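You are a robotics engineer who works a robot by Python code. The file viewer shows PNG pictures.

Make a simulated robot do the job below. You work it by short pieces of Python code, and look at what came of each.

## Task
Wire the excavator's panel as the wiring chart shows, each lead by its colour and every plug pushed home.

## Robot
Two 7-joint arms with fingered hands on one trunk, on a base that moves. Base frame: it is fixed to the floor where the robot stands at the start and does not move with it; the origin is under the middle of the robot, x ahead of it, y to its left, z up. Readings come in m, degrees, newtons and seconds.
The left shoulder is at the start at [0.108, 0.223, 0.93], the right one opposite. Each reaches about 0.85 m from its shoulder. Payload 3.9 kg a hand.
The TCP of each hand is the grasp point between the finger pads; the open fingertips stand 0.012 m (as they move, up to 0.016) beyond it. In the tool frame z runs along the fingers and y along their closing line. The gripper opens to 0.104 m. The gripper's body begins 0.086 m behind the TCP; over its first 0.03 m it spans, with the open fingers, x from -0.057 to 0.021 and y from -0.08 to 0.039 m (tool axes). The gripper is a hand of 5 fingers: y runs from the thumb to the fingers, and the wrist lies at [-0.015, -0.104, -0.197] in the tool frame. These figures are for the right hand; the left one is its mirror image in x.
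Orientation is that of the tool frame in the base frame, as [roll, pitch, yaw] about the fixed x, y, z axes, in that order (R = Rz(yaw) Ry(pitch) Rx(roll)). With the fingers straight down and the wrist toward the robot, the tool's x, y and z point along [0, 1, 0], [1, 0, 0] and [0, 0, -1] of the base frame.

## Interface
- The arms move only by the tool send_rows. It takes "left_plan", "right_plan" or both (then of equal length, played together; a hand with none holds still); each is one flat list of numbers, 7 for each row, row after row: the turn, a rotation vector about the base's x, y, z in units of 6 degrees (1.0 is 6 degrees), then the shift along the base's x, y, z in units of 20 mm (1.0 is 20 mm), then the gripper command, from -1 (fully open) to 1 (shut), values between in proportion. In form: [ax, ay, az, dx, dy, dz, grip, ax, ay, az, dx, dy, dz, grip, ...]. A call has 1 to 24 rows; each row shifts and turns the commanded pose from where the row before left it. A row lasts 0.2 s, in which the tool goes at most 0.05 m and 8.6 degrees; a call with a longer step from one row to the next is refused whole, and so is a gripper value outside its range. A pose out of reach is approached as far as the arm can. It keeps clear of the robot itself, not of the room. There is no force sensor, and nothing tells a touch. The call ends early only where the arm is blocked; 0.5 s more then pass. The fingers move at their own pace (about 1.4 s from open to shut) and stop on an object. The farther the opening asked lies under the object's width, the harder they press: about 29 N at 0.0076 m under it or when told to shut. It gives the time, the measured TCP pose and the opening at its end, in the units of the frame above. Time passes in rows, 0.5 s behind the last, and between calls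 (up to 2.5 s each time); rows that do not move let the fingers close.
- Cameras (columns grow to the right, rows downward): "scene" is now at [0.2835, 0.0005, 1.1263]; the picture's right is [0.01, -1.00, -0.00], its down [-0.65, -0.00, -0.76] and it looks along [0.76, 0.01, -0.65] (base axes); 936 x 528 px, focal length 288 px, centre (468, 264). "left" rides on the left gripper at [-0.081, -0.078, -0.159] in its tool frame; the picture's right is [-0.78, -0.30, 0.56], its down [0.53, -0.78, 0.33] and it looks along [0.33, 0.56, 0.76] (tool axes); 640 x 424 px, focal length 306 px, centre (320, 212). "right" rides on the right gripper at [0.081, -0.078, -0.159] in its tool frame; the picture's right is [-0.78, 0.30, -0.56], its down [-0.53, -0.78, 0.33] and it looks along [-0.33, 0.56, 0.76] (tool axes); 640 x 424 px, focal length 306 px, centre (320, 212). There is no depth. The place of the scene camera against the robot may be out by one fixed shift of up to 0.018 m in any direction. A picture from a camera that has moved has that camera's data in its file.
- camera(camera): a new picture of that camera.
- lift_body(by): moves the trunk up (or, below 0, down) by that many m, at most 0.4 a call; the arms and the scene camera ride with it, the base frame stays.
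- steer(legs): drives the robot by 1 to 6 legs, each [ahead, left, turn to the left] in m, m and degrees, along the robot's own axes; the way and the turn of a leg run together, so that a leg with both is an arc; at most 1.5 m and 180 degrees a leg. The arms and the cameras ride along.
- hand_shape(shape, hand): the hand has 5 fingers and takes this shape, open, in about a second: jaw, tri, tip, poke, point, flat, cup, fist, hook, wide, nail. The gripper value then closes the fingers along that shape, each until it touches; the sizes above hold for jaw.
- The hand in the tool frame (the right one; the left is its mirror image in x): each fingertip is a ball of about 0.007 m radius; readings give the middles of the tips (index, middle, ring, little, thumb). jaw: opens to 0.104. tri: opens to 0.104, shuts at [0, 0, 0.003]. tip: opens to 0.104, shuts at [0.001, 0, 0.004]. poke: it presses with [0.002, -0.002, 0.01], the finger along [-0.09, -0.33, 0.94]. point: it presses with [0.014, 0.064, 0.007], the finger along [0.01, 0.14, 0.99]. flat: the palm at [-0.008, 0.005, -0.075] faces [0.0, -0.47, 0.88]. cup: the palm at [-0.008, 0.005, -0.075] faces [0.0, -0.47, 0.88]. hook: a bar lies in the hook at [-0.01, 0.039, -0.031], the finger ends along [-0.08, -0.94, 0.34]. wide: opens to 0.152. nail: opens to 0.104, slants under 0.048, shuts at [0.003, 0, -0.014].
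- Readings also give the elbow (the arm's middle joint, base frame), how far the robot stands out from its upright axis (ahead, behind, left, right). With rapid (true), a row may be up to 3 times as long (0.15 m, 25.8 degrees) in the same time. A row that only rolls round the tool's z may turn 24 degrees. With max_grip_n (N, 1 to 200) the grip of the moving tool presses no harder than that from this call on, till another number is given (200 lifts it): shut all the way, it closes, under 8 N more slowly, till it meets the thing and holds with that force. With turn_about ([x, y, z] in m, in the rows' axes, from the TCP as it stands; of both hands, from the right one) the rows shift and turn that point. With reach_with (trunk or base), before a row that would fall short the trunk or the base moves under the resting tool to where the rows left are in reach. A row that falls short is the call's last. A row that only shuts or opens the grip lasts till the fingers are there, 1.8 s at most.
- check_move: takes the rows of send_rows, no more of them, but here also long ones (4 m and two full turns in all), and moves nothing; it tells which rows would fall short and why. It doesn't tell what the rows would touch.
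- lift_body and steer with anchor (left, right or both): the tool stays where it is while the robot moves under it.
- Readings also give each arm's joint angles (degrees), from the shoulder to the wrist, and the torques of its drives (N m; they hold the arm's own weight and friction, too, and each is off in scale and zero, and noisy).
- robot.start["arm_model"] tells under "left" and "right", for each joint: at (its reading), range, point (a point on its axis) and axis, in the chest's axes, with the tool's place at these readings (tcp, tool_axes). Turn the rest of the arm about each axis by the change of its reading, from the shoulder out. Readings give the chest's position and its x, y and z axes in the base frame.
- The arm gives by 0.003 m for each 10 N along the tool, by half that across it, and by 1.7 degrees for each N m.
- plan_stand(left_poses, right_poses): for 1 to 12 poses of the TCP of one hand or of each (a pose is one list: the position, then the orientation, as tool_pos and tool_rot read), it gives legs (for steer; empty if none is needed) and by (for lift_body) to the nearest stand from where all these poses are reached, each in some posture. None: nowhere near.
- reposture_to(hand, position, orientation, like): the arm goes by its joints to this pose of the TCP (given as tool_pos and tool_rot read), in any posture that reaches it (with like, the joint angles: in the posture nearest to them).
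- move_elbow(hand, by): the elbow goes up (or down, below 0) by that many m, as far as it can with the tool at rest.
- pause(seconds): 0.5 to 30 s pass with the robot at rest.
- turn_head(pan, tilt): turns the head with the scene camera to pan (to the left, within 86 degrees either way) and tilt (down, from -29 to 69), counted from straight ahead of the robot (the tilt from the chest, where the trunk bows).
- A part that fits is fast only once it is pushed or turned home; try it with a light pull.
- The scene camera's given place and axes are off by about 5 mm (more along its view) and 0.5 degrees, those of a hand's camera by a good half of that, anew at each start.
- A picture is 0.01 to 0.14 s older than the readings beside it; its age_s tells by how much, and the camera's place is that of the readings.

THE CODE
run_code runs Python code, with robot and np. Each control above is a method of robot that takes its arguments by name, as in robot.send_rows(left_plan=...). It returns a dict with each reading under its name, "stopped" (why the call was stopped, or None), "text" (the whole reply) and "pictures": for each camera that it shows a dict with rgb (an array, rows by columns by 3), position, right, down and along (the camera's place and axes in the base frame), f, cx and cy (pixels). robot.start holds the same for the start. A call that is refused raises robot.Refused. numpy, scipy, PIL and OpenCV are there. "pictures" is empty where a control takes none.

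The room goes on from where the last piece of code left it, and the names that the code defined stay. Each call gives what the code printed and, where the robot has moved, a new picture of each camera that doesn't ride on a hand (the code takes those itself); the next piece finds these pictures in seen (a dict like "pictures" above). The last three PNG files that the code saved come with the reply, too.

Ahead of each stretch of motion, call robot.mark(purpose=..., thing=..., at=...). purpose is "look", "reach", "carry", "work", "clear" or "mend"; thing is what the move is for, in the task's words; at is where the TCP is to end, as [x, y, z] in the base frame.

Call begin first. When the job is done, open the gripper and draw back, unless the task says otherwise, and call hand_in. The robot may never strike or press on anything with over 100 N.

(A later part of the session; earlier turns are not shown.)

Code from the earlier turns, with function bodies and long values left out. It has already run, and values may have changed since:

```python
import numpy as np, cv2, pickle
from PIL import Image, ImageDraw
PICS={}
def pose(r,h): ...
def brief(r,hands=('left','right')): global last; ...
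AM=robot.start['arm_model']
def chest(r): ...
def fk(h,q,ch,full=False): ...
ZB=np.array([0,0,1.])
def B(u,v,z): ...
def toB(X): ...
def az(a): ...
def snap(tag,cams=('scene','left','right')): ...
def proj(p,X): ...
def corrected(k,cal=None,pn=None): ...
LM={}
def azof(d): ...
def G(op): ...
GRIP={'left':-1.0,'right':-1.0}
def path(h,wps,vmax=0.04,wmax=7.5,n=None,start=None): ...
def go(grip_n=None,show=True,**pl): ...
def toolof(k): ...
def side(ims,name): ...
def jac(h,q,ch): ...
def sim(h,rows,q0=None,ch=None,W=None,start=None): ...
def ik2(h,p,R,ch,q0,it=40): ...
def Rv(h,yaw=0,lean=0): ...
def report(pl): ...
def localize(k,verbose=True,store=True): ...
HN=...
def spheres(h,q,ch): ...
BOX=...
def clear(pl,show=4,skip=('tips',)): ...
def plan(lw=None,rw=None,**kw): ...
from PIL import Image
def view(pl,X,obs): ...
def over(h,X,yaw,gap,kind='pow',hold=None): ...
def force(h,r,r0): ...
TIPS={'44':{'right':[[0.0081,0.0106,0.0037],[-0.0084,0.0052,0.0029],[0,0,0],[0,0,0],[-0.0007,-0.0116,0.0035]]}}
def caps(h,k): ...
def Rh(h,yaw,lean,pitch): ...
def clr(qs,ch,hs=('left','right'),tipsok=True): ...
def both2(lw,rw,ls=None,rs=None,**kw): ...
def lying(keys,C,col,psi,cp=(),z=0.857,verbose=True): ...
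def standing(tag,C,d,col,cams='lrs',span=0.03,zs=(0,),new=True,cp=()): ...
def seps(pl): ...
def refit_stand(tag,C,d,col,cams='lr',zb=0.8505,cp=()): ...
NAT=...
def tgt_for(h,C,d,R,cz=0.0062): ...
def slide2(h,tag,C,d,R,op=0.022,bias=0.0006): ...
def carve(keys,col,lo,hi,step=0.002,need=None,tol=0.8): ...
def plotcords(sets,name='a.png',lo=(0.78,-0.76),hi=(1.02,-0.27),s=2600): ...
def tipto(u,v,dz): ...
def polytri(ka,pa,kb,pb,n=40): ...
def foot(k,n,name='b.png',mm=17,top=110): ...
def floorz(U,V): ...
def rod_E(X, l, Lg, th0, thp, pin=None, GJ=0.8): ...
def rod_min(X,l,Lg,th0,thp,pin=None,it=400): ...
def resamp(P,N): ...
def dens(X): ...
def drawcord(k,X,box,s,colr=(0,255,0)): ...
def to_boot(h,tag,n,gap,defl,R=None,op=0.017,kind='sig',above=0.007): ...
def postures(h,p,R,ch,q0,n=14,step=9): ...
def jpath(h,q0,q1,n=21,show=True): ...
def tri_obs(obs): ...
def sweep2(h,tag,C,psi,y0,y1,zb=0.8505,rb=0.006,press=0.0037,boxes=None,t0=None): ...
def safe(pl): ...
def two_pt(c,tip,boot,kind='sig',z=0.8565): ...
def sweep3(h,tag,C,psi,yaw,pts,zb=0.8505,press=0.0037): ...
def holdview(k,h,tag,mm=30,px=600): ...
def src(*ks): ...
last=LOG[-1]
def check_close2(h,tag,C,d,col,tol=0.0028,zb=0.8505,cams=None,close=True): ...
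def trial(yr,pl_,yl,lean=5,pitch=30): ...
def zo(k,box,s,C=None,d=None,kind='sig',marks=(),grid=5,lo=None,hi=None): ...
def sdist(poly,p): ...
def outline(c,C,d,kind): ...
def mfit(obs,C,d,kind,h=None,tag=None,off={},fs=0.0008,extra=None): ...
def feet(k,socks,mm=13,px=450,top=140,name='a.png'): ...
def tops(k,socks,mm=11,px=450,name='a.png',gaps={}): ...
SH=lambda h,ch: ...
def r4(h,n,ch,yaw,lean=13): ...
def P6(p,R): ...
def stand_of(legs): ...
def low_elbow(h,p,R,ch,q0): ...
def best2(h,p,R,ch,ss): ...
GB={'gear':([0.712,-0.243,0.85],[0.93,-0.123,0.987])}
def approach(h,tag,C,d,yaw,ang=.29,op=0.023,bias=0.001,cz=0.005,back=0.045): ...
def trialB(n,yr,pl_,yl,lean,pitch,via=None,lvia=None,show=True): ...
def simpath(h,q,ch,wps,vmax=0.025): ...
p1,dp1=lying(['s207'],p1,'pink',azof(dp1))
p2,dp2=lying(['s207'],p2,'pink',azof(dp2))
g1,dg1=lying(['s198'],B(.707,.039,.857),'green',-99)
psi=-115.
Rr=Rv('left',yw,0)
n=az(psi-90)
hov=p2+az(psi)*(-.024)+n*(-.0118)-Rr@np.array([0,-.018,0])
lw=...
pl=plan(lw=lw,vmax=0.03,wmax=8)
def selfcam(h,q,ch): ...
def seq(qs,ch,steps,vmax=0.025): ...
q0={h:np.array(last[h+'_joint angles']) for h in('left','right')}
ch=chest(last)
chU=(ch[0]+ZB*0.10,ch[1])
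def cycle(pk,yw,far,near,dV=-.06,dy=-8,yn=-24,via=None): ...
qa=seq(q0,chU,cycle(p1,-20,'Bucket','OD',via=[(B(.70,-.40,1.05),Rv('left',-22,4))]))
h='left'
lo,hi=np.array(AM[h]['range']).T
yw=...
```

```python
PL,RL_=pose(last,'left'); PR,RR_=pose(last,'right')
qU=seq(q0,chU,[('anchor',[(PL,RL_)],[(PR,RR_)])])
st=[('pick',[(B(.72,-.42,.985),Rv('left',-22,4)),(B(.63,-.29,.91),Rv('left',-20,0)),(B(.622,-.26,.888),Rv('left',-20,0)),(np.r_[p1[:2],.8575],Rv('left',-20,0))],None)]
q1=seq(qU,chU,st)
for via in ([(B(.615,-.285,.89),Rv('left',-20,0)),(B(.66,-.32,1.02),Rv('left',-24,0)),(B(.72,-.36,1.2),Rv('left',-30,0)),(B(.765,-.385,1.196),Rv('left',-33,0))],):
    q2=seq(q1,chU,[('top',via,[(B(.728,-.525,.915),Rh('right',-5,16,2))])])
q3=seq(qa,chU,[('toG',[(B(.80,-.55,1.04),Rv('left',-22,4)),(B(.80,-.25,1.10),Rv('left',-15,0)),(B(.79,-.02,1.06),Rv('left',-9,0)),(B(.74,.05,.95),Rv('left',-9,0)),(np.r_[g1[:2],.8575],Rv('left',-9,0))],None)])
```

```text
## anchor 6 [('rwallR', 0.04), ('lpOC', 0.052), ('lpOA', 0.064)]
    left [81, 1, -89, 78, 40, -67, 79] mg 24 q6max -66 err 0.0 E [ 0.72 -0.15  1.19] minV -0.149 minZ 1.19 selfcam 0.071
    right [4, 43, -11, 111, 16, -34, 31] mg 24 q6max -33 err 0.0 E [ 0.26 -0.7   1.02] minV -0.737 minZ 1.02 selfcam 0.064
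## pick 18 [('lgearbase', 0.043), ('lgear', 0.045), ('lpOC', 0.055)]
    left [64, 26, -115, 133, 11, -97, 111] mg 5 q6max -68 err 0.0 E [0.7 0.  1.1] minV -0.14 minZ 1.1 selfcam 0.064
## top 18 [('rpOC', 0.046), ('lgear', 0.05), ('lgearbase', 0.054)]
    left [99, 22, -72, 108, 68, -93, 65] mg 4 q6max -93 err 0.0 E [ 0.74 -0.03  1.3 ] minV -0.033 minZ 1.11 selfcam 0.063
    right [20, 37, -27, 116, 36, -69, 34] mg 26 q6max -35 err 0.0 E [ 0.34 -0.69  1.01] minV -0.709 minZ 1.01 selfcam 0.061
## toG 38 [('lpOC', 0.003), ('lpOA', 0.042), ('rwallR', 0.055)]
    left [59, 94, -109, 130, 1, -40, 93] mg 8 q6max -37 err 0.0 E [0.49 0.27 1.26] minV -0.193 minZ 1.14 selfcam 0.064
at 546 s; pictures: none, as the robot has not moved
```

```python
psi=azof(dp1); yw=psi+90
Rr=Rv('left',yw,0); n=az(yw); hov=p1+az(psi)*(-.024)+n*(-.0118)-Rr@np.array([0,-.018,0]); hov[2]=.888
robot.mark(purpose='reach',thing='pink lead, first plug',at=[float(x) for x in hov])
r=robot.lift_body(by=0.10,anchor='both'); brief(r); print(toB(r['right_elbow']).round(3),r['trunk travel left (down, up)'],r['chest axes'])
lw=[(B(.72,-.42,.985),Rv('left',-22,4),G(.022)),(hov+B(.012,-.025,.022),Rr,G(.022)),(hov,Rr,G(.022),.012)]
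pl=plan(lw=lw,vmax=0.03); ok=safe(pl); print(toB(hov).round(4))
```

```text
t 548.1 stopped None base [0.3949, -0.1463, 2.2] chest [0.3696, -0.1505, 1.2593]
  left [0.9488, -0.2717, 0.9982] [174.5, 8.9, 81.9] open 0.0205 q [79.7, 0.6, -90.0, 75.1, 41.6, -64.4, 77.8] elbow [0.7233, 0.0693, 1.1994]
  right [0.9296, -0.4344, 0.9359] [148.2, -1.7, 98.1] open 0.0259 q [3.9, 43.3, -12.8, 108.3, 16.7, -33.1, 30.3] elbow [0.4582, -0.5871, 1.0206]
[ 0.262 -0.697  1.021] [-0.374, 0.017] [[0.9993, 0.0384, -0.0031], [-0.0384, 0.9993, 0.0019], [0.0032, -0.0018, 1.0]]
left 16 q [  67.   32. -113.  137.   15.  -94.  108.] elbow end [0.7  0.03 1.14] minV -0.139 minZ 1.139 wrist [ 0.53 -0.21  1.09] err 0.0 margin 7.0
[(0.044, 'l:gear', 11, 'mcp2'), (0.046, 'l:gearbase', 15, 'fing'), (0.057, 'l:pOC', 0, 'tips'), (0.061, 'l:pOA', 0, 'tips')]
safe
[ 0.623 -0.262  0.888]
at 548 s; pictures: scene
```

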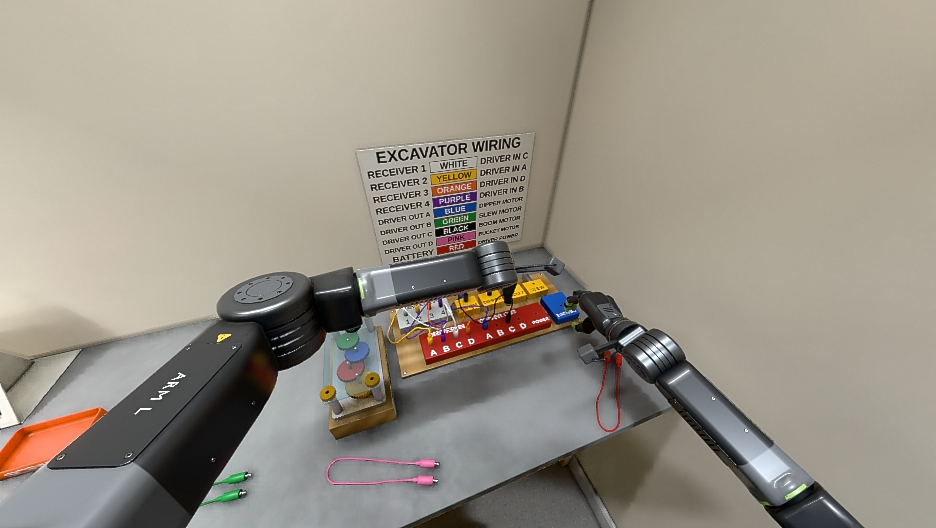

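```python
r=go(**pl)
snap('208'); TIPS['208']={hh:last[hh+'_fingertips'] for hh in('left','right')}
for c in 'slr': localize(c+'208')
a1,da1=lying(['l208'],p1,'pink',azof(dp1),caps('left','208')); a2,da2=lying(['l208'],p2,'pink',azof(dp2),caps('left','208'))
print(azof(da1),azof(da2))
k='l208'; u,v=proj(corrected(k),(a1+a2)/2); box=(int(u)-90,int(v)-80,int(u)+70,int(v)+80)
im=zo(k,box,6,a1,da1,'pow'); dr=ImageDraw.Draw(im)
for o_ in outline(corrected(k),a2,da2,'pow'):
    q_=[tuple((p-box[:2])*6) for p in o_]; dr.line(q_+q_[:1],fill=(0,255,255))
im.save('a.png')
```

```text
t 552.3 stopped None base [0.3949, -0.1463, 2.2] chest [0.3693, -0.15, 1.2599]
  left [0.6719, -0.064, 0.8885] [-179.6, 0.0, 87.3] open 0.0223 q [65.9, 31.8, -112.0, 136.6, 15.4, -94.1, 107.4] elbow [0.6536, 0.2434, 1.1373]
s208 9 marks rms 0.2 pn [ 0.2 -0.3 -0.2] [-0.   -0.02  0.04]
l208 2 marks rms 0.2 pn [-0.4 -0.5 -0.8] [ 0.04  0.07 -0.01]
r208 6 marks rms 0.11 pn [-1.2  0.3  0.7] [ 0.04 -0.03  0.02]
fit n [43] rms 1.17 C [ 0.608  -0.2809  0.8571] d [-0.418 -0.905  0.081] sd mm [0.21 0.2  0.48] deg [1.  1.3]
fit n [47] rms 1.7 C [ 0.5841 -0.2715  0.8573] d [-0.423 -0.884  0.2  ] sd mm [0.14 0.21 0.48] deg [0.7 1.2]
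-114.78428816497038 -115.58502207622936
at 552 s; pictures: scene, a.png
```

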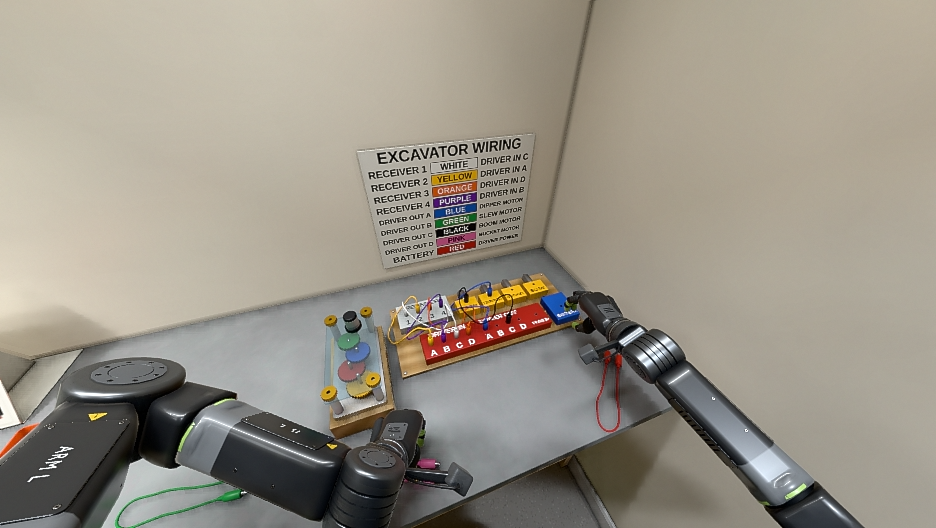

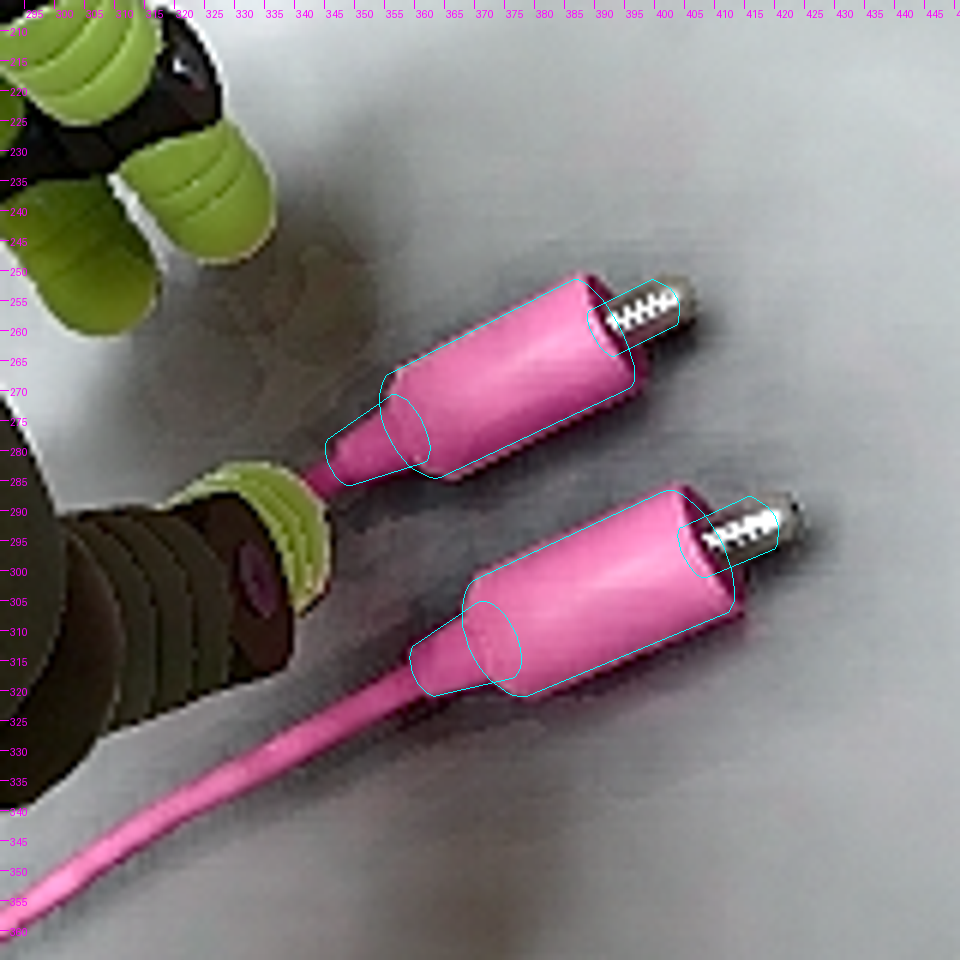

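```python
c=corrected('l208')
b1,db1=two_pt(c,(405.3,254.7),(346.5,282),'pow',0.857); b2,db2=two_pt(c,(423.5,291),(360.5,317),'pow',0.857)
print(toB(b1).round(4),azof(db1),toB(b2).round(4),azof(db2))
Cp=(a1+b1)/2; Cp[2]=.857; psi=(azof(db1)+azof(da1))/2
rows,w=sweep2('left','208',Cp,psi,psi+91,psi+90,rb=.0066,boxes=GB)
pl=dict(left=rows); report(pl); clear(pl); safe(pl); print(rows.round(2))
```

```text
length 0.0465 0.0455
length 0.0455 0.0455
[ 0.6078 -0.2813  0.857 ] -114.37692945001994 [ 0.5836 -0.2724  0.857 ] -114.04098189954252
[ 0.6243 -0.2619  0.8692] {'gear': 0.047}
[ 0.6243 -0.2619  0.8622] {'gear': 0.047}
[ 0.6155 -0.2601  0.8622] {'gear': 0.0543}
[ 0.6092 -0.2818  0.8617] {'gear': 0.0706}
[ 0.6092 -0.2818  0.8575] {'gear': 0.0706}
left 9 q [  63.   28. -115.  132.   10.  -91.  106.] elbow end [0.69 0.02 1.12] minV 0.018 minZ 1.117 wrist [ 0.52 -0.22  1.05] err 0.0 margin 8.0
[(0.038, 'l:gearbase', 2, 'little'), (0.045, 'l:gear', 1, 'mcp2'), (0.05, 'l:bench', 8, 'mcp'), (0.128, 'l:panel', 2, 'mcp')]
safe
[[-0.   -0.03 -0.21  0.07  0.05 -0.43  0.58]
 [-0.   -0.06 -0.36  0.06  0.04 -0.57  0.58]
 [ 0.    0.    0.   -0.   -0.   -0.32  0.58]
 [ 0.    0.    0.   -0.31 -0.02  0.    0.58]
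 [ 0.    0.   -0.02 -0.13 -0.1  -0.    0.58]
 [ 0.    0.   -0.06  0.01 -0.47 -0.    0.58]
 [ 0.    0.   -0.06  0.01 -0.48 -0.01  0.58]
 [ 0.    0.   -0.03  0.   -0.1  -0.08  0.58]
 [ 0.    0.    0.    0.    0.   -0.14  0.58]]
at 552 s; pictures: scene
```

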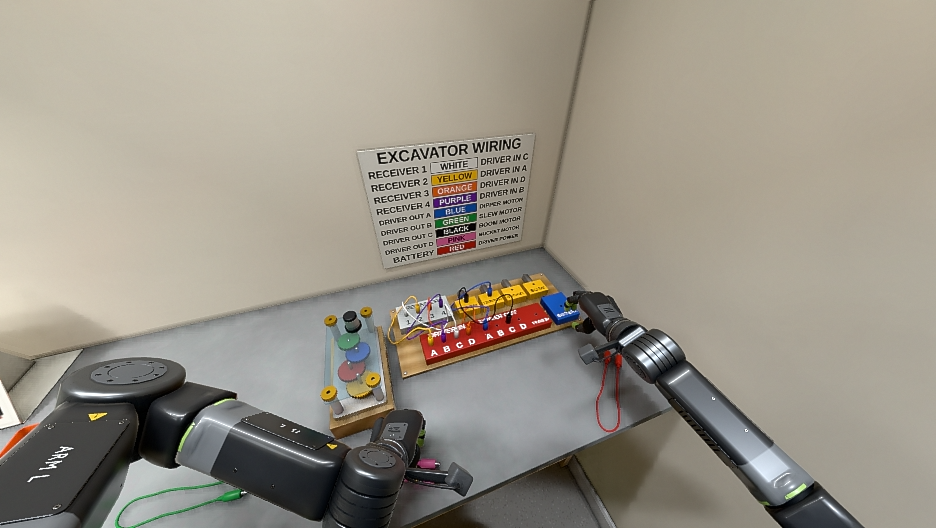

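```python
robot.mark(purpose='reach',thing='pink lead, first plug',at=[float(x) for x in w[-1][0]])
r0=last; r=go(**pl); print(force('left',r,r0),r['left_fingertips'])
snap('209',('left',)); TIPS['209']={hh:last[hh+'_fingertips'] for hh in('left','right')}; localize('l209')
t,R=toolof('l209'); print(toB(t).round(4),(R.T@(Cp-t)).round(4))
k='l209'; zo(k,(270,200,400,340),7,Cp,az(psi),'pow').save('a.png')
```

```text
t 554.5 stopped None base [0.3949, -0.1463, 2.2] chest [0.367, -0.149, 1.2619]
  left [0.6666, -0.0872, 0.8629] [179.9, -0.1, 82.6] open 0.0222 q [63.5, 28.1, -115.0, 132.0, 11.0, -90.8, 106.0] elbow [0.6536, 0.2233, 1.1188]
(array([1.6, 1.8, 9.3]), array([-3.07, -0.25, -2.18, -0.94,  0.49,  0.64,  0.09])) [[-0.0088, 0.018, 0.0039], [0.0091, 0.0178, 0.0043], [0.0251, -0.0074, -0.0543], [0.0367, -0.0072, -0.062], [0.0014, -0.0189, 0.003]]
l209 no marks
[ 0.6104 -0.2816  0.8616] [-0.0006 -0.0025  0.0046]
at 554 s; pictures: scene, a.png
```

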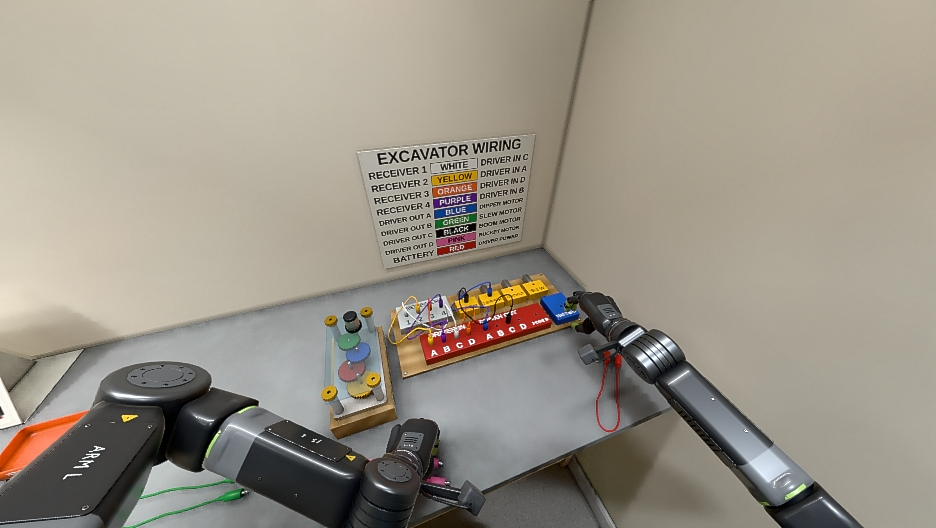

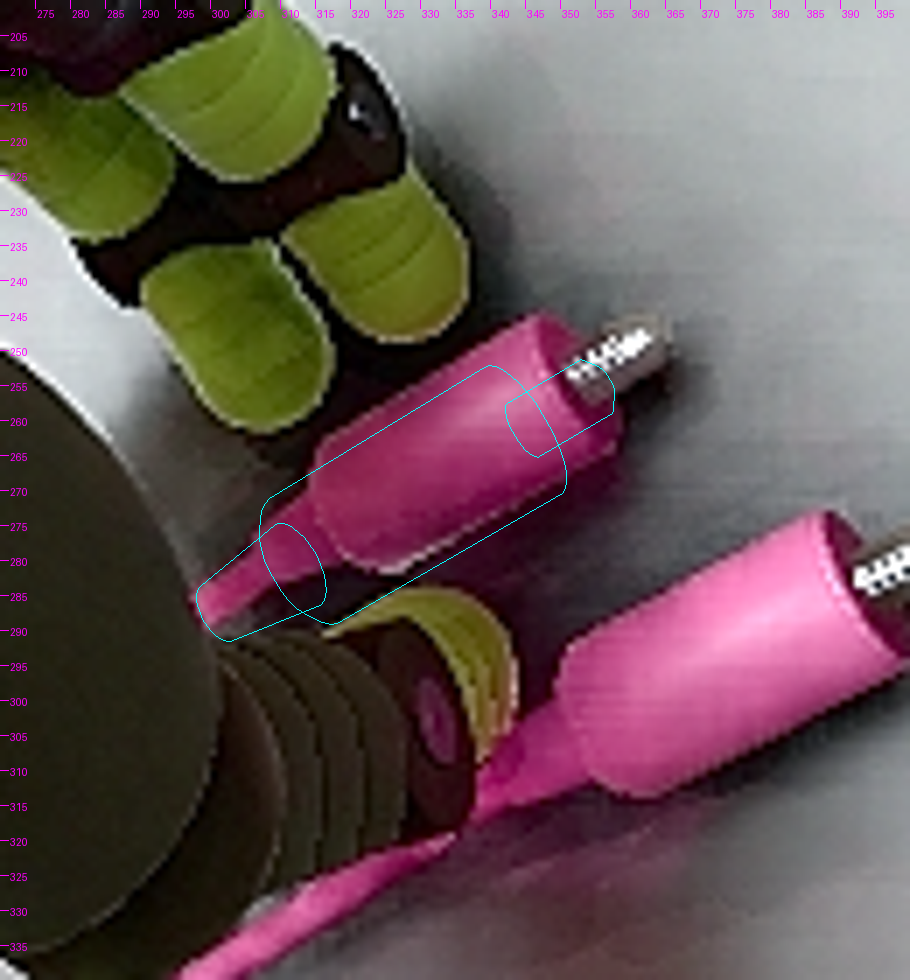

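```python
c=corrected('l209')
b1,db1=two_pt(c,(364,247.5),(305,278.5),'pow',0.857); 
a1,da1=lying(['l209'],b1,'pink',azof(db1),caps('left','209'))
b2,db2=two_pt(c,(408,278),(343,309),'pow',0.857); a2,da2=lying(['l209'],b2,'pink',azof(db2),caps('left','209'))
for X,dd in((b1,db1),(a1,da1),(a2,da2)): print((R.T@(X-t)*1000).round(1),(R.T@dd).round(2))
im=zo('l209',(280,220,420,340),7,a1,da1,'pow'); dr=ImageDraw.Draw(im)
for o_ in outline(c,a2,da2,'pow'):
    q_=[tuple((p-[280,220])*7) for p in o_]; dr.line(q_+q_[:1],fill=(0,255,255))
im.save('a.png')
```

```text
length 0.047 0.0455
fit n [42] rms 2.4 C [ 0.6074 -0.286   0.8574] d [-0.539 -0.783  0.31 ] sd mm [0.27 0.28 0.48] deg [0.8 1.1]
length 0.0436 0.0455
fit n [46] rms 2.04 C [ 0.5745 -0.2894  0.8574] d [-0.481 -0.836  0.265] sd mm [0.18 0.21 0.47] deg [0.6 1.1]
[-6.3  0.3  4.6] [-1.   -0.06 -0.  ]
[-5.3 -1.   4.1] [-0.94 -0.16 -0.31]
[-22.2 -29.4   4. ] [-0.96 -0.09 -0.27]
at 554 s; pictures: a.png
```

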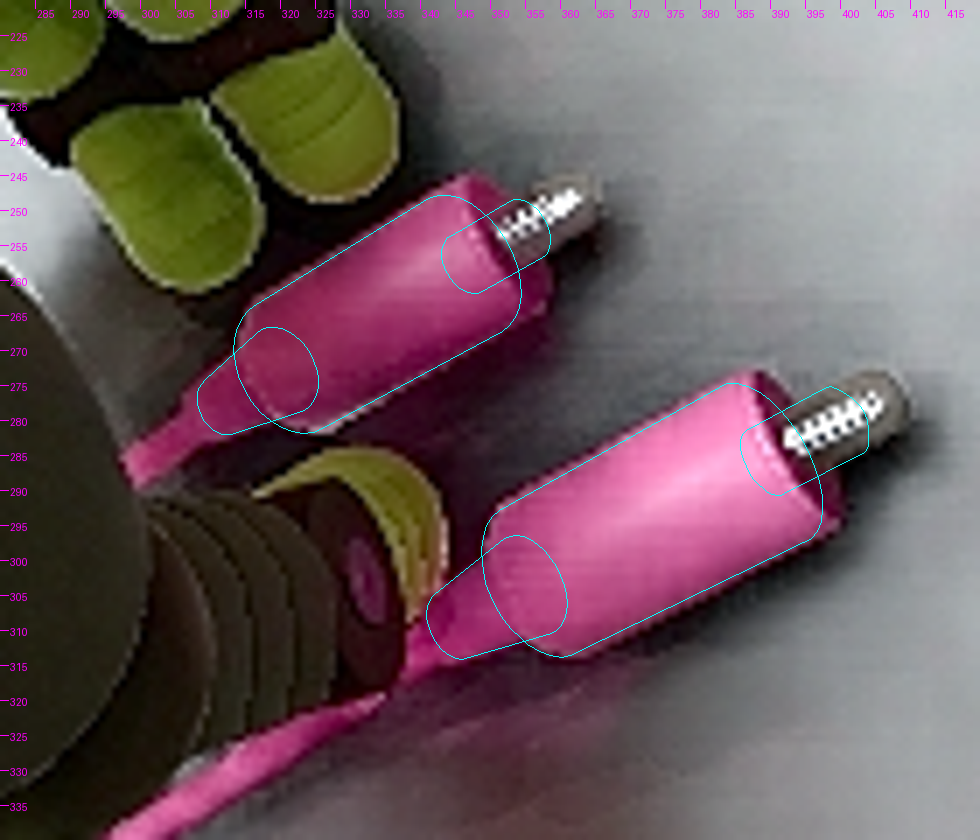

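```python
dv=R@np.array([-.0068,.002,0]); dv[2]=0
rows=np.zeros((3,7)); rows[:,6]=GRIP['left']
rows[0,3:6]=(dv*0.15+ZB*.0045)/.02; rows[1,3:6]=dv*0.75/.02; rows[2,3:6]=(dv*0.1-ZB*.0035)/.02
r=go(left=rows); print(force('left',r,r0),r['left_fingertips'])
snap('210',('left',)); TIPS['210']={hh:last[hh+'_fingertips'] for hh in('left','right')}; localize('l210')
t,R=toolof('l210'); print(toB(t).round(4))
zo('l210',(280,220,420,340),7,t+R@np.array([0,-.001,.0046]),-R[:,0],'pow').save('a.png')
```

```text
t 555.5 stopped None base [0.3949, -0.1463, 2.2] chest [0.3668, -0.1494, 1.2619]
  left [0.6674, -0.0948, 0.8621] [179.8, 0.0, 82.5] open 0.0237 q [63.0, 26.8, -114.1, 131.2, 11.5, -91.2, 105.9] elbow [0.6569, 0.2157, 1.1173]
(array([-0. ,  1.2,  8.8]), array([-2.37,  0.25, -1.88, -1.52,  0.55,  0.1 , -0.02])) [[-0.0088, 0.018, 0.0039], [0.0091, 0.0178, 0.0043], [0.0251, -0.0074, -0.0543], [0.0367, -0.0072, -0.062], [-0.0006, -0.0194, 0.0023]]
l210 no marks
[ 0.6093 -0.2902  0.8623]
at 556 s; pictures: scene, a.png
```

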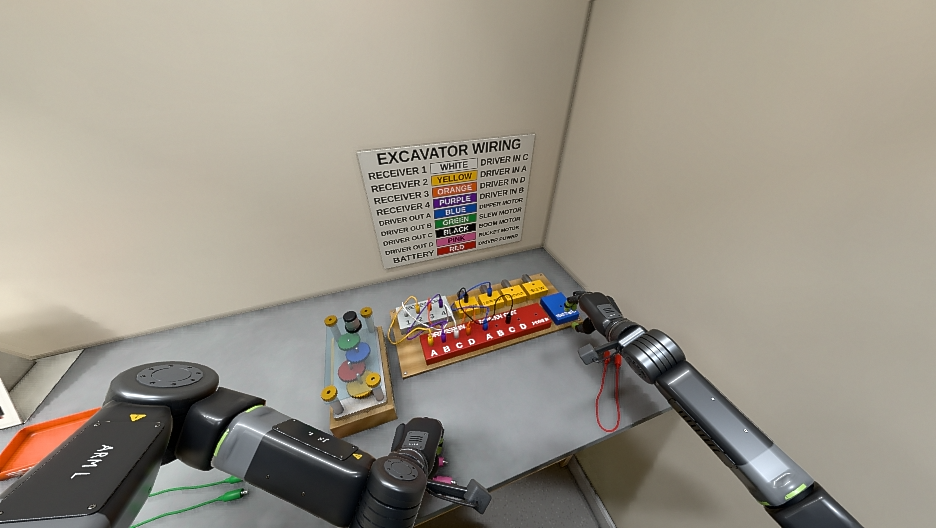

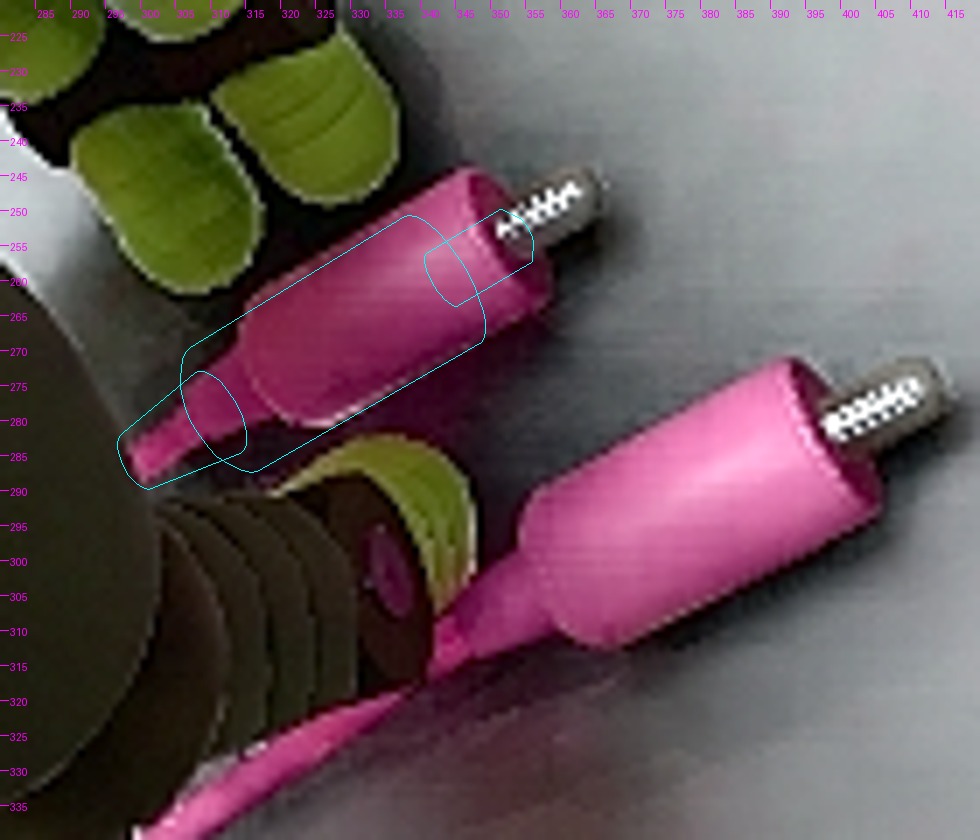

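```python
ex,ey=R[:,0]*[1,1,0],R[:,1]*[1,1,0]
rows=np.zeros((5,7)); rows[:,6]=GRIP['left']
rows[0,3:6]=(ey*.0025+ex*.0005+ZB*.0045)/.02; rows[1,3:6]=ey*.0022/.02; rows[2,3:6]=(-ex*.003)/.02; rows[3,3:6]=(-ex*.003)/.02; rows[4,3:6]=(-ZB*.0035)/.02
r=go(left=rows); print(force('left',r,r0),r['left_fingertips'])
snap('211',('left',)); TIPS['211']={hh:last[hh+'_fingertips'] for hh in('left','right')}; localize('l211')
t,R=toolof('l211'); print(toB(t).round(4))
zo('l211',(280,220,420,340),7,t+R@np.array([0,-.004,.0046]),-R[:,0],'pow').save('a.png')
```

```text
t 556.9 stopped None base [0.3949, -0.1463, 2.2] chest [0.3671, -0.148, 1.2604]
  left [0.6694, -0.0993, 0.8615] [179.7, 0.0, 82.6] open 0.0224 q [63.5, 25.7, -113.9, 130.3, 12.2, -91.2, 106.1] elbow [0.6591, 0.2126, 1.1193]
(array([-0.8,  0.8,  5.2]), array([-0.91,  0.47, -1.1 , -1.13,  0.37,  0.36, -0.05])) [[-0.0088, 0.018, 0.0039], [0.0091, 0.0178, 0.0043], [0.0251, -0.0074, -0.0543], [0.0367, -0.0072, -0.062], [0.0019, -0.0185, 0.0026]]
l211 no marks
[ 0.6108 -0.2959  0.8631]
at 557 s; pictures: scene, a.png
```

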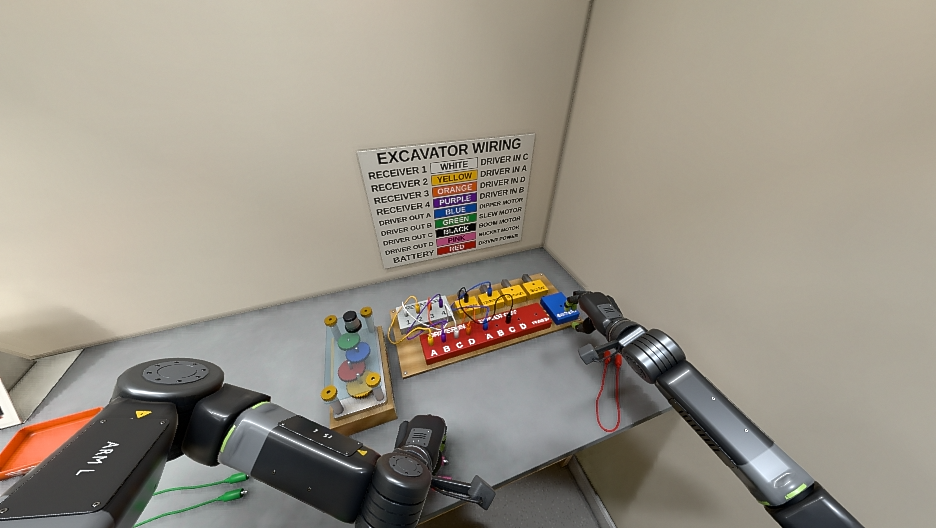

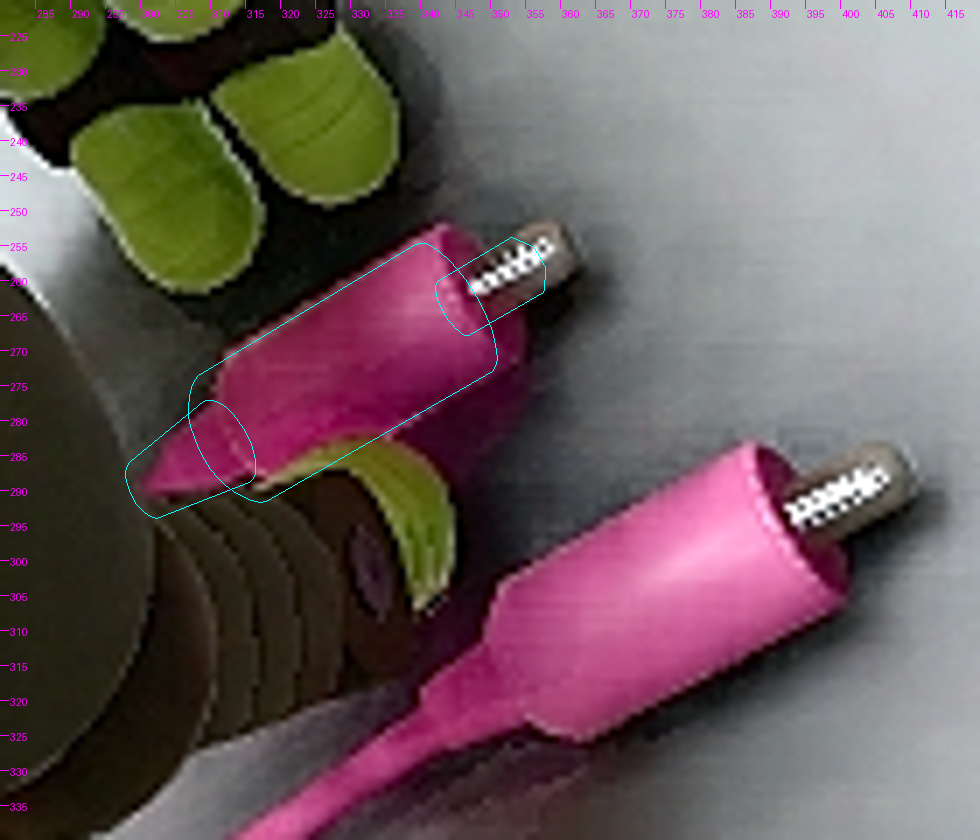

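```python
rows=np.zeros((3,7)); rows[:,6]=GRIP['left']
rows[0,3:6]=(-ex*.0027-ey*.0005+ZB*.001)/.02; rows[1,5]=-.0015/.02; rows[2,6]=1
r=go(left=rows,grip_n=7); print(force('left',r,r0),r['left_fingertips'])
snap('212',('left',))
robot.mark(purpose='carry',thing='pink lead',at=[float(x) for x in B(.765,-.385,1.196)])
rows=np.zeros((5,7)); rows[:,6]=1; rows[:,5]=np.array([2.5,2.5,4,7,8])/20
r=go(left=rows); print(r['left_fingertips'])
snap('213'); TIPS['213']={hh:last[hh+'_fingertips'] for hh in('left','right')}
side([zo('l212',(280,220,420,340),5.5),zo('l213',(280,220,420,340),5.5)],'a.png')
```

```text
t 558.9 stopped None base [0.3949, -0.1463, 2.2] chest [0.3668, -0.148, 1.2603]
  left [0.6697, -0.1022, 0.8614] [179.7, -0.1, 82.6] open 0.0061 q [63.3, 25.2, -113.6, 130.2, 12.5, -91.7, 106.0] elbow [0.6601, 0.2071, 1.116]
(array([-1.6,  3.7,  9.4]), array([-1.68, -0.2 , -1.21, -2.04,  0.01,  0.19,  0.05])) [[-0.0083, 0.0086, 0.0041], [0.0084, 0.0085, 0.005], [0.0247, -0.0068, -0.0592], [0.0356, -0.0087, -0.0647], [0.0017, -0.0157, 0.0023]]
t 560.4 stopped None base [0.3949, -0.1463, 2.2] chest [0.369, -0.1503, 1.2595]
  left [0.6709, -0.1015, 0.8821] [179.6, -0.1, 82.6] open 0.0065 q [65.2, 25.3, -112.0, 133.2, 15.0, -94.1, 105.8] elbow [0.6669, 0.2102, 1.127]
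[[-0.0095, 0.0104, 0.0042], [0.0092, 0.0093, 0.0041], [0.0244, -0.0036, -0.066], [0.0362, -0.0066, -0.07], [0.0009, -0.015, 0.0034]]
at 560 s; pictures: scene, a.png
```

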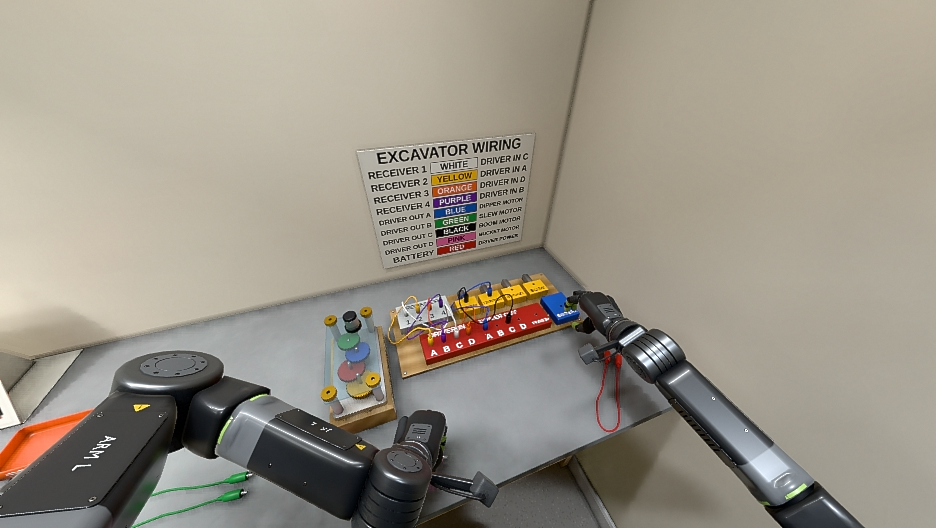

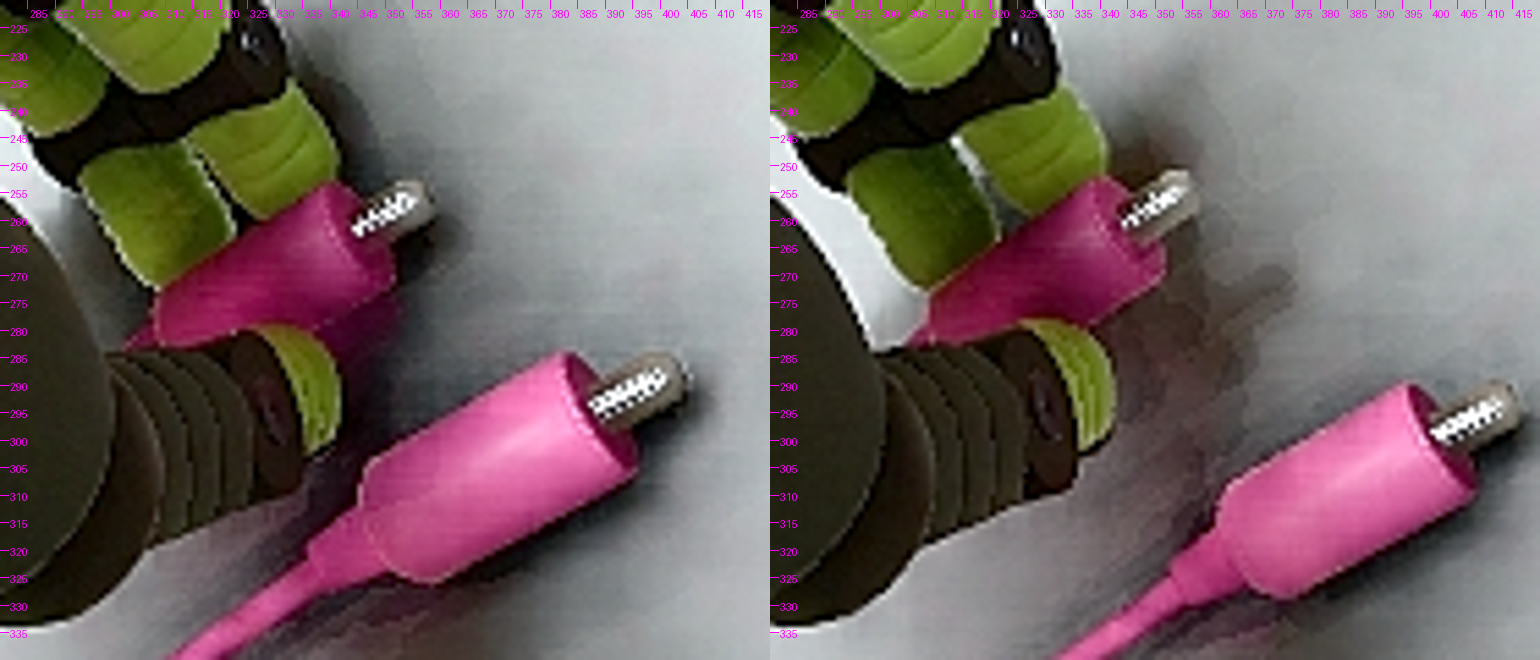

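```python
lw=[(B(.645,-.315,.97),Rv('left',-25,0),1),(B(.68,-.34,1.10),Rv('left',-27,0),1),(B(.725,-.365,1.225),Rv('left',-30,0),1),(B(.755,-.38,1.232),Rv('left',-32,0),1,.012),(B(.762,-.385,1.196),Rv('left',-33,0),1,.010)]
rw=[(B(.745,-.62,.925),Rh('right',-8,8,20),G(.026)),(B(.725,-.535,.915),Rh('right',-5,16,4),G(.026))]
pl=both2(lw,rw,vmax=0.022); safe(pl); seps(pl); view(pl,B(.71,-.41,.87),'right')
```

```text
left 25 q [ 98.  22. -74. 106.  68. -91.  65.] elbow end [ 0.73 -0.03  1.31] minV -0.032 minZ 1.132 wrist [ 0.68 -0.32  1.39] err 0.0 margin 8.0
right 25 q [ 17.  39. -27. 114.  37. -64.  33.] elbow end [ 0.33 -0.69  1.01] minV -0.706 minZ 1.015 wrist [ 0.6  -0.59  1.09] err 0.0 margin 29.0
[(0.05, 'r:pOC', 20, 'fing'), (0.054, 'l:gear', 3, 'little'), (0.065, 'l:gearbase', 0, 'little'), (0.065, 'r:pOA', 24, 'fing'), (0.071, 'r:wallR', 9, 'elbow')]
safe
sep [0.42, 0.4, 0.39, 0.38, 0.37, 0.36, 0.35, 0.34, 0.34, 0.34, 0.34, 0.34, 0.34, 0.35, 0.36, 0.37, 0.37, 0.37, 0.37, 0.37, 0.36, 0.35, 0.34, 0.33, 0.32]
zL [0.89, 0.91, 0.93, 0.95, 0.97, 0.99, 1.01, 1.03, 1.05, 1.07, 1.09, 1.11, 1.14, 1.16, 1.19, 1.21, 1.22, 1.23, 1.23, 1.23, 1.23, 1.23, 1.22, 1.2, 1.2]
zR [0.94, 0.94, 0.93, 0.93, 0.93, 0.93, 0.93, 0.93, 0.93, 0.93, 0.93, 0.92, 0.92, 0.92, 0.92, 0.92, 0.92, 0.92, 0.92, 0.92, 0.92, 0.92, 0.92, 0.92, 0.92]
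right cam sees at [108. 253.] dist 0.238 elev 63.0 az 50 [(0.049, 'r:wrist'), (0.057, 'r:flange'), (0.065, 'r:cuff')]
head [(0.095, 'r:cam'), (0.114, 'r:tips'), (0.127, 'r:thumb')]
at 560 s; pictures: scene
```

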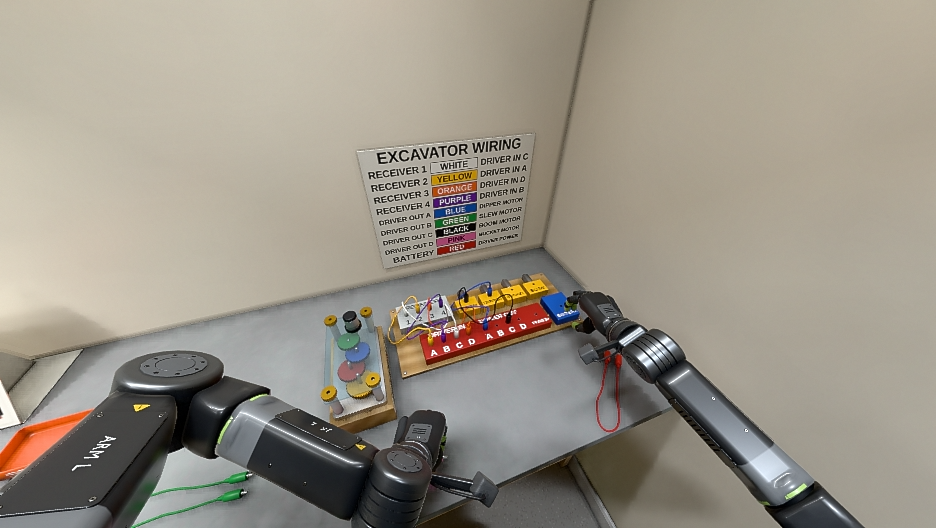

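```python
lw=[(B(.645,-.315,.97),Rv('left',-25,0),1),(B(.68,-.345,1.10),Rv('left',-27,0),1),(B(.722,-.37,1.225),Rv('left',-30,0),1),(B(.748,-.383,1.232),Rv('left',-32,0),1,.012),(B(.754,-.387,1.196),Rv('left',-33,0),1,.010)]
pl=both2(lw,rw,vmax=0.0232)
if safe(pl):
    r=go(**pl); print(r['left_fingertips'])
    snap('214'); TIPS['214']={hh:last[hh+'_fingertips'] for hh in('left','right')}
    for c in 'slr': localize(c+'214')
    o=Image.new('RGB',(1280,424))
    o.paste(Image.fromarray(PICS['l214']['rgb']),(0,0)); o.paste(Image.fromarray(PICS['r214']['rgb']),(640,0)); o.save('b.png')
```

```text
left 24 q [ 98.  21. -74. 107.  68. -92.  66.] elbow end [ 0.73 -0.03  1.31] minV -0.036 minZ 1.133 wrist [ 0.67 -0.32  1.39] err 0.0 margin 8.0
right 24 q [ 17.  39. -27. 114.  37. -64.  33.] elbow end [ 0.33 -0.69  1.01] minV -0.706 minZ 1.015 wrist [ 0.6  -0.59  1.09] err 0.0 margin 29.0
[(0.05, 'r:pOC', 19, 'fing'), (0.054, 'l:gear', 3, 'little'), (0.065, 'l:gearbase', 0, 'little'), (0.065, 'r:pOA', 23, 'fing'), (0.071, 'r:wallR', 9, 'elbow')]
safe
t 566.5 stopped None base [0.3949, -0.1463, 2.2] chest [0.3694, -0.1489, 1.2608]
  left [0.8359, -0.1452, 1.1944] [-179.8, 0.0, 74.7] open 0.0053 q [97.8, 20.9, -73.8, 107.4, 68.2, -92.0, 66.2] elbow [0.7028, 0.1858, 1.3088]
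  right [0.8516, -0.2936, 0.9149] [175.8, -16.0, 103.4] open 0.0259 q [17.2, 38.4, -27.2, 114.5, 37.1, -64.4, 33.0] elbow [0.5169, -0.5588, 1.017]
[[-0.0095, 0.0104, 0.0042], [0.0092, 0.0093, 0.0041], [0.0244, -0.0036, -0.066], [0.0362, -0.0066, -0.07], [0.0035, -0.0144, 0.0026]]
s214 8 marks rms 0.15 pn [ 0.2 -0.2  0.1] [-0.   -0.01  0.01]
l214 8 marks rms 0.17 pn [ 0.5 -0.2 -0.7] [-0.03  0.01  0.07]
r214 3 marks rms 0.13 pn [-0.9  0.5 -0.1] [-0.03 -0.    0.07]
at 566 s; pictures: scene, b.png
```

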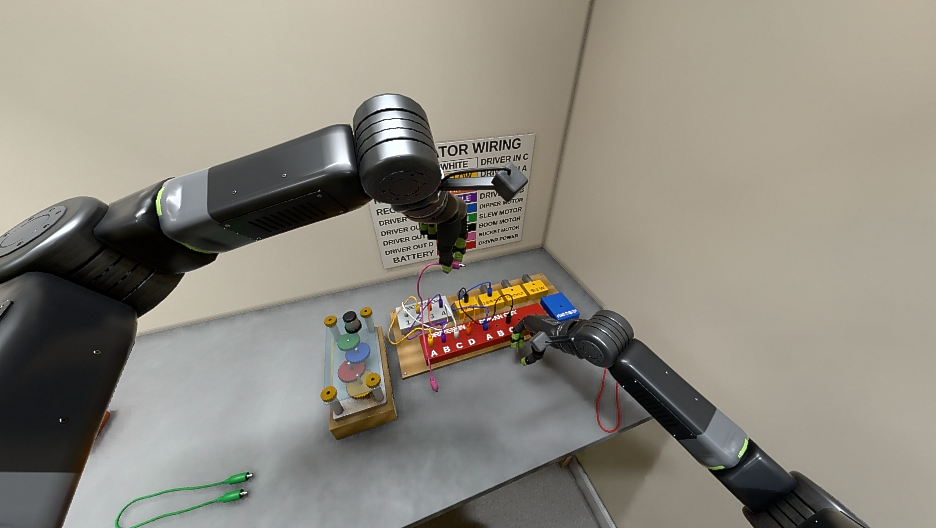

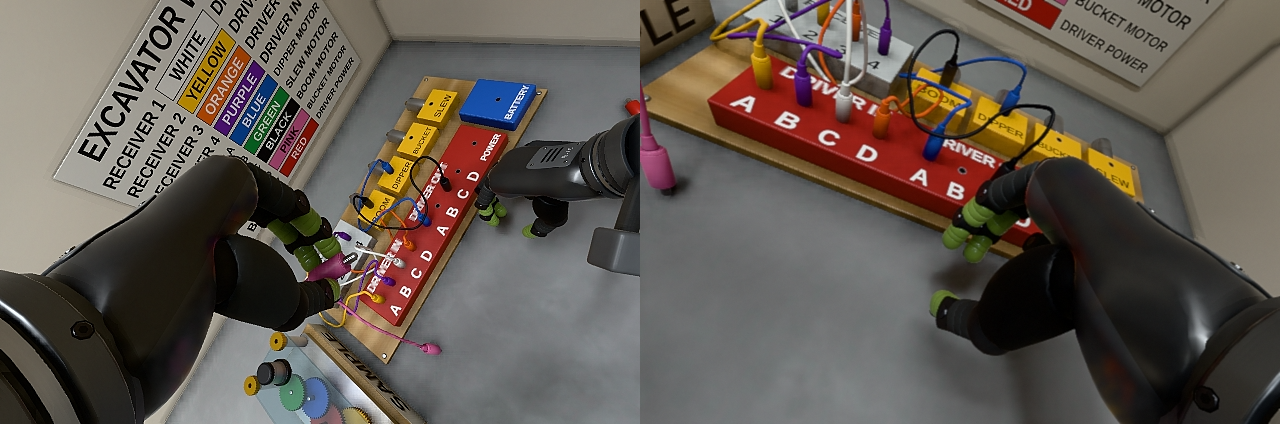

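```python
X=tri_obs([('s214',434.5,385),('l214',433,349),('r214',18,168)])
Ct_,dt_=standing('214',X,-ZB,'pink',new=False,span=0.008)
Ct_,dt_=refit_stand('214',Ct_,dt_,'pink',cams='lrs')
o=Image.new('RGB',(1700,900)); o.paste(zo('l214',(325,280,455,370),6),(0,0)); o.paste(zo('s214',(400,255,470,400),6),(800,0)); o.paste(zo('r214',(0,50,70,200),6),(1250,0)); o.save('b.png')
```

```text
[ 0.744  -0.3333  0.8717] [('s214', [0.07, -0.19]), ('l214', [-0.33, -0.05]), ('r214', [-0.68, 0.94])]
coarse 2.84 [ 0.744  -0.3333  0.8717] [-0.15 -0.   -0.99]
fit n [33, 43, 34] rms 0.77 C [ 0.7457 -0.3321  0.8709] d [-0.341 -0.159 -0.926] sd mm [0.07 0.18 0.26] deg [0.3 0.9]
tip z 0.8503 tilt 22.1
fit n [33, 43, 34] rms 0.78 C [ 0.7457 -0.3322  0.871 ] d [-0.348 -0.168 -0.922] sd mm [0.07 0.17 0.23] deg [0.3 0.9]
at 566 s; pictures: a.png, b.png
```

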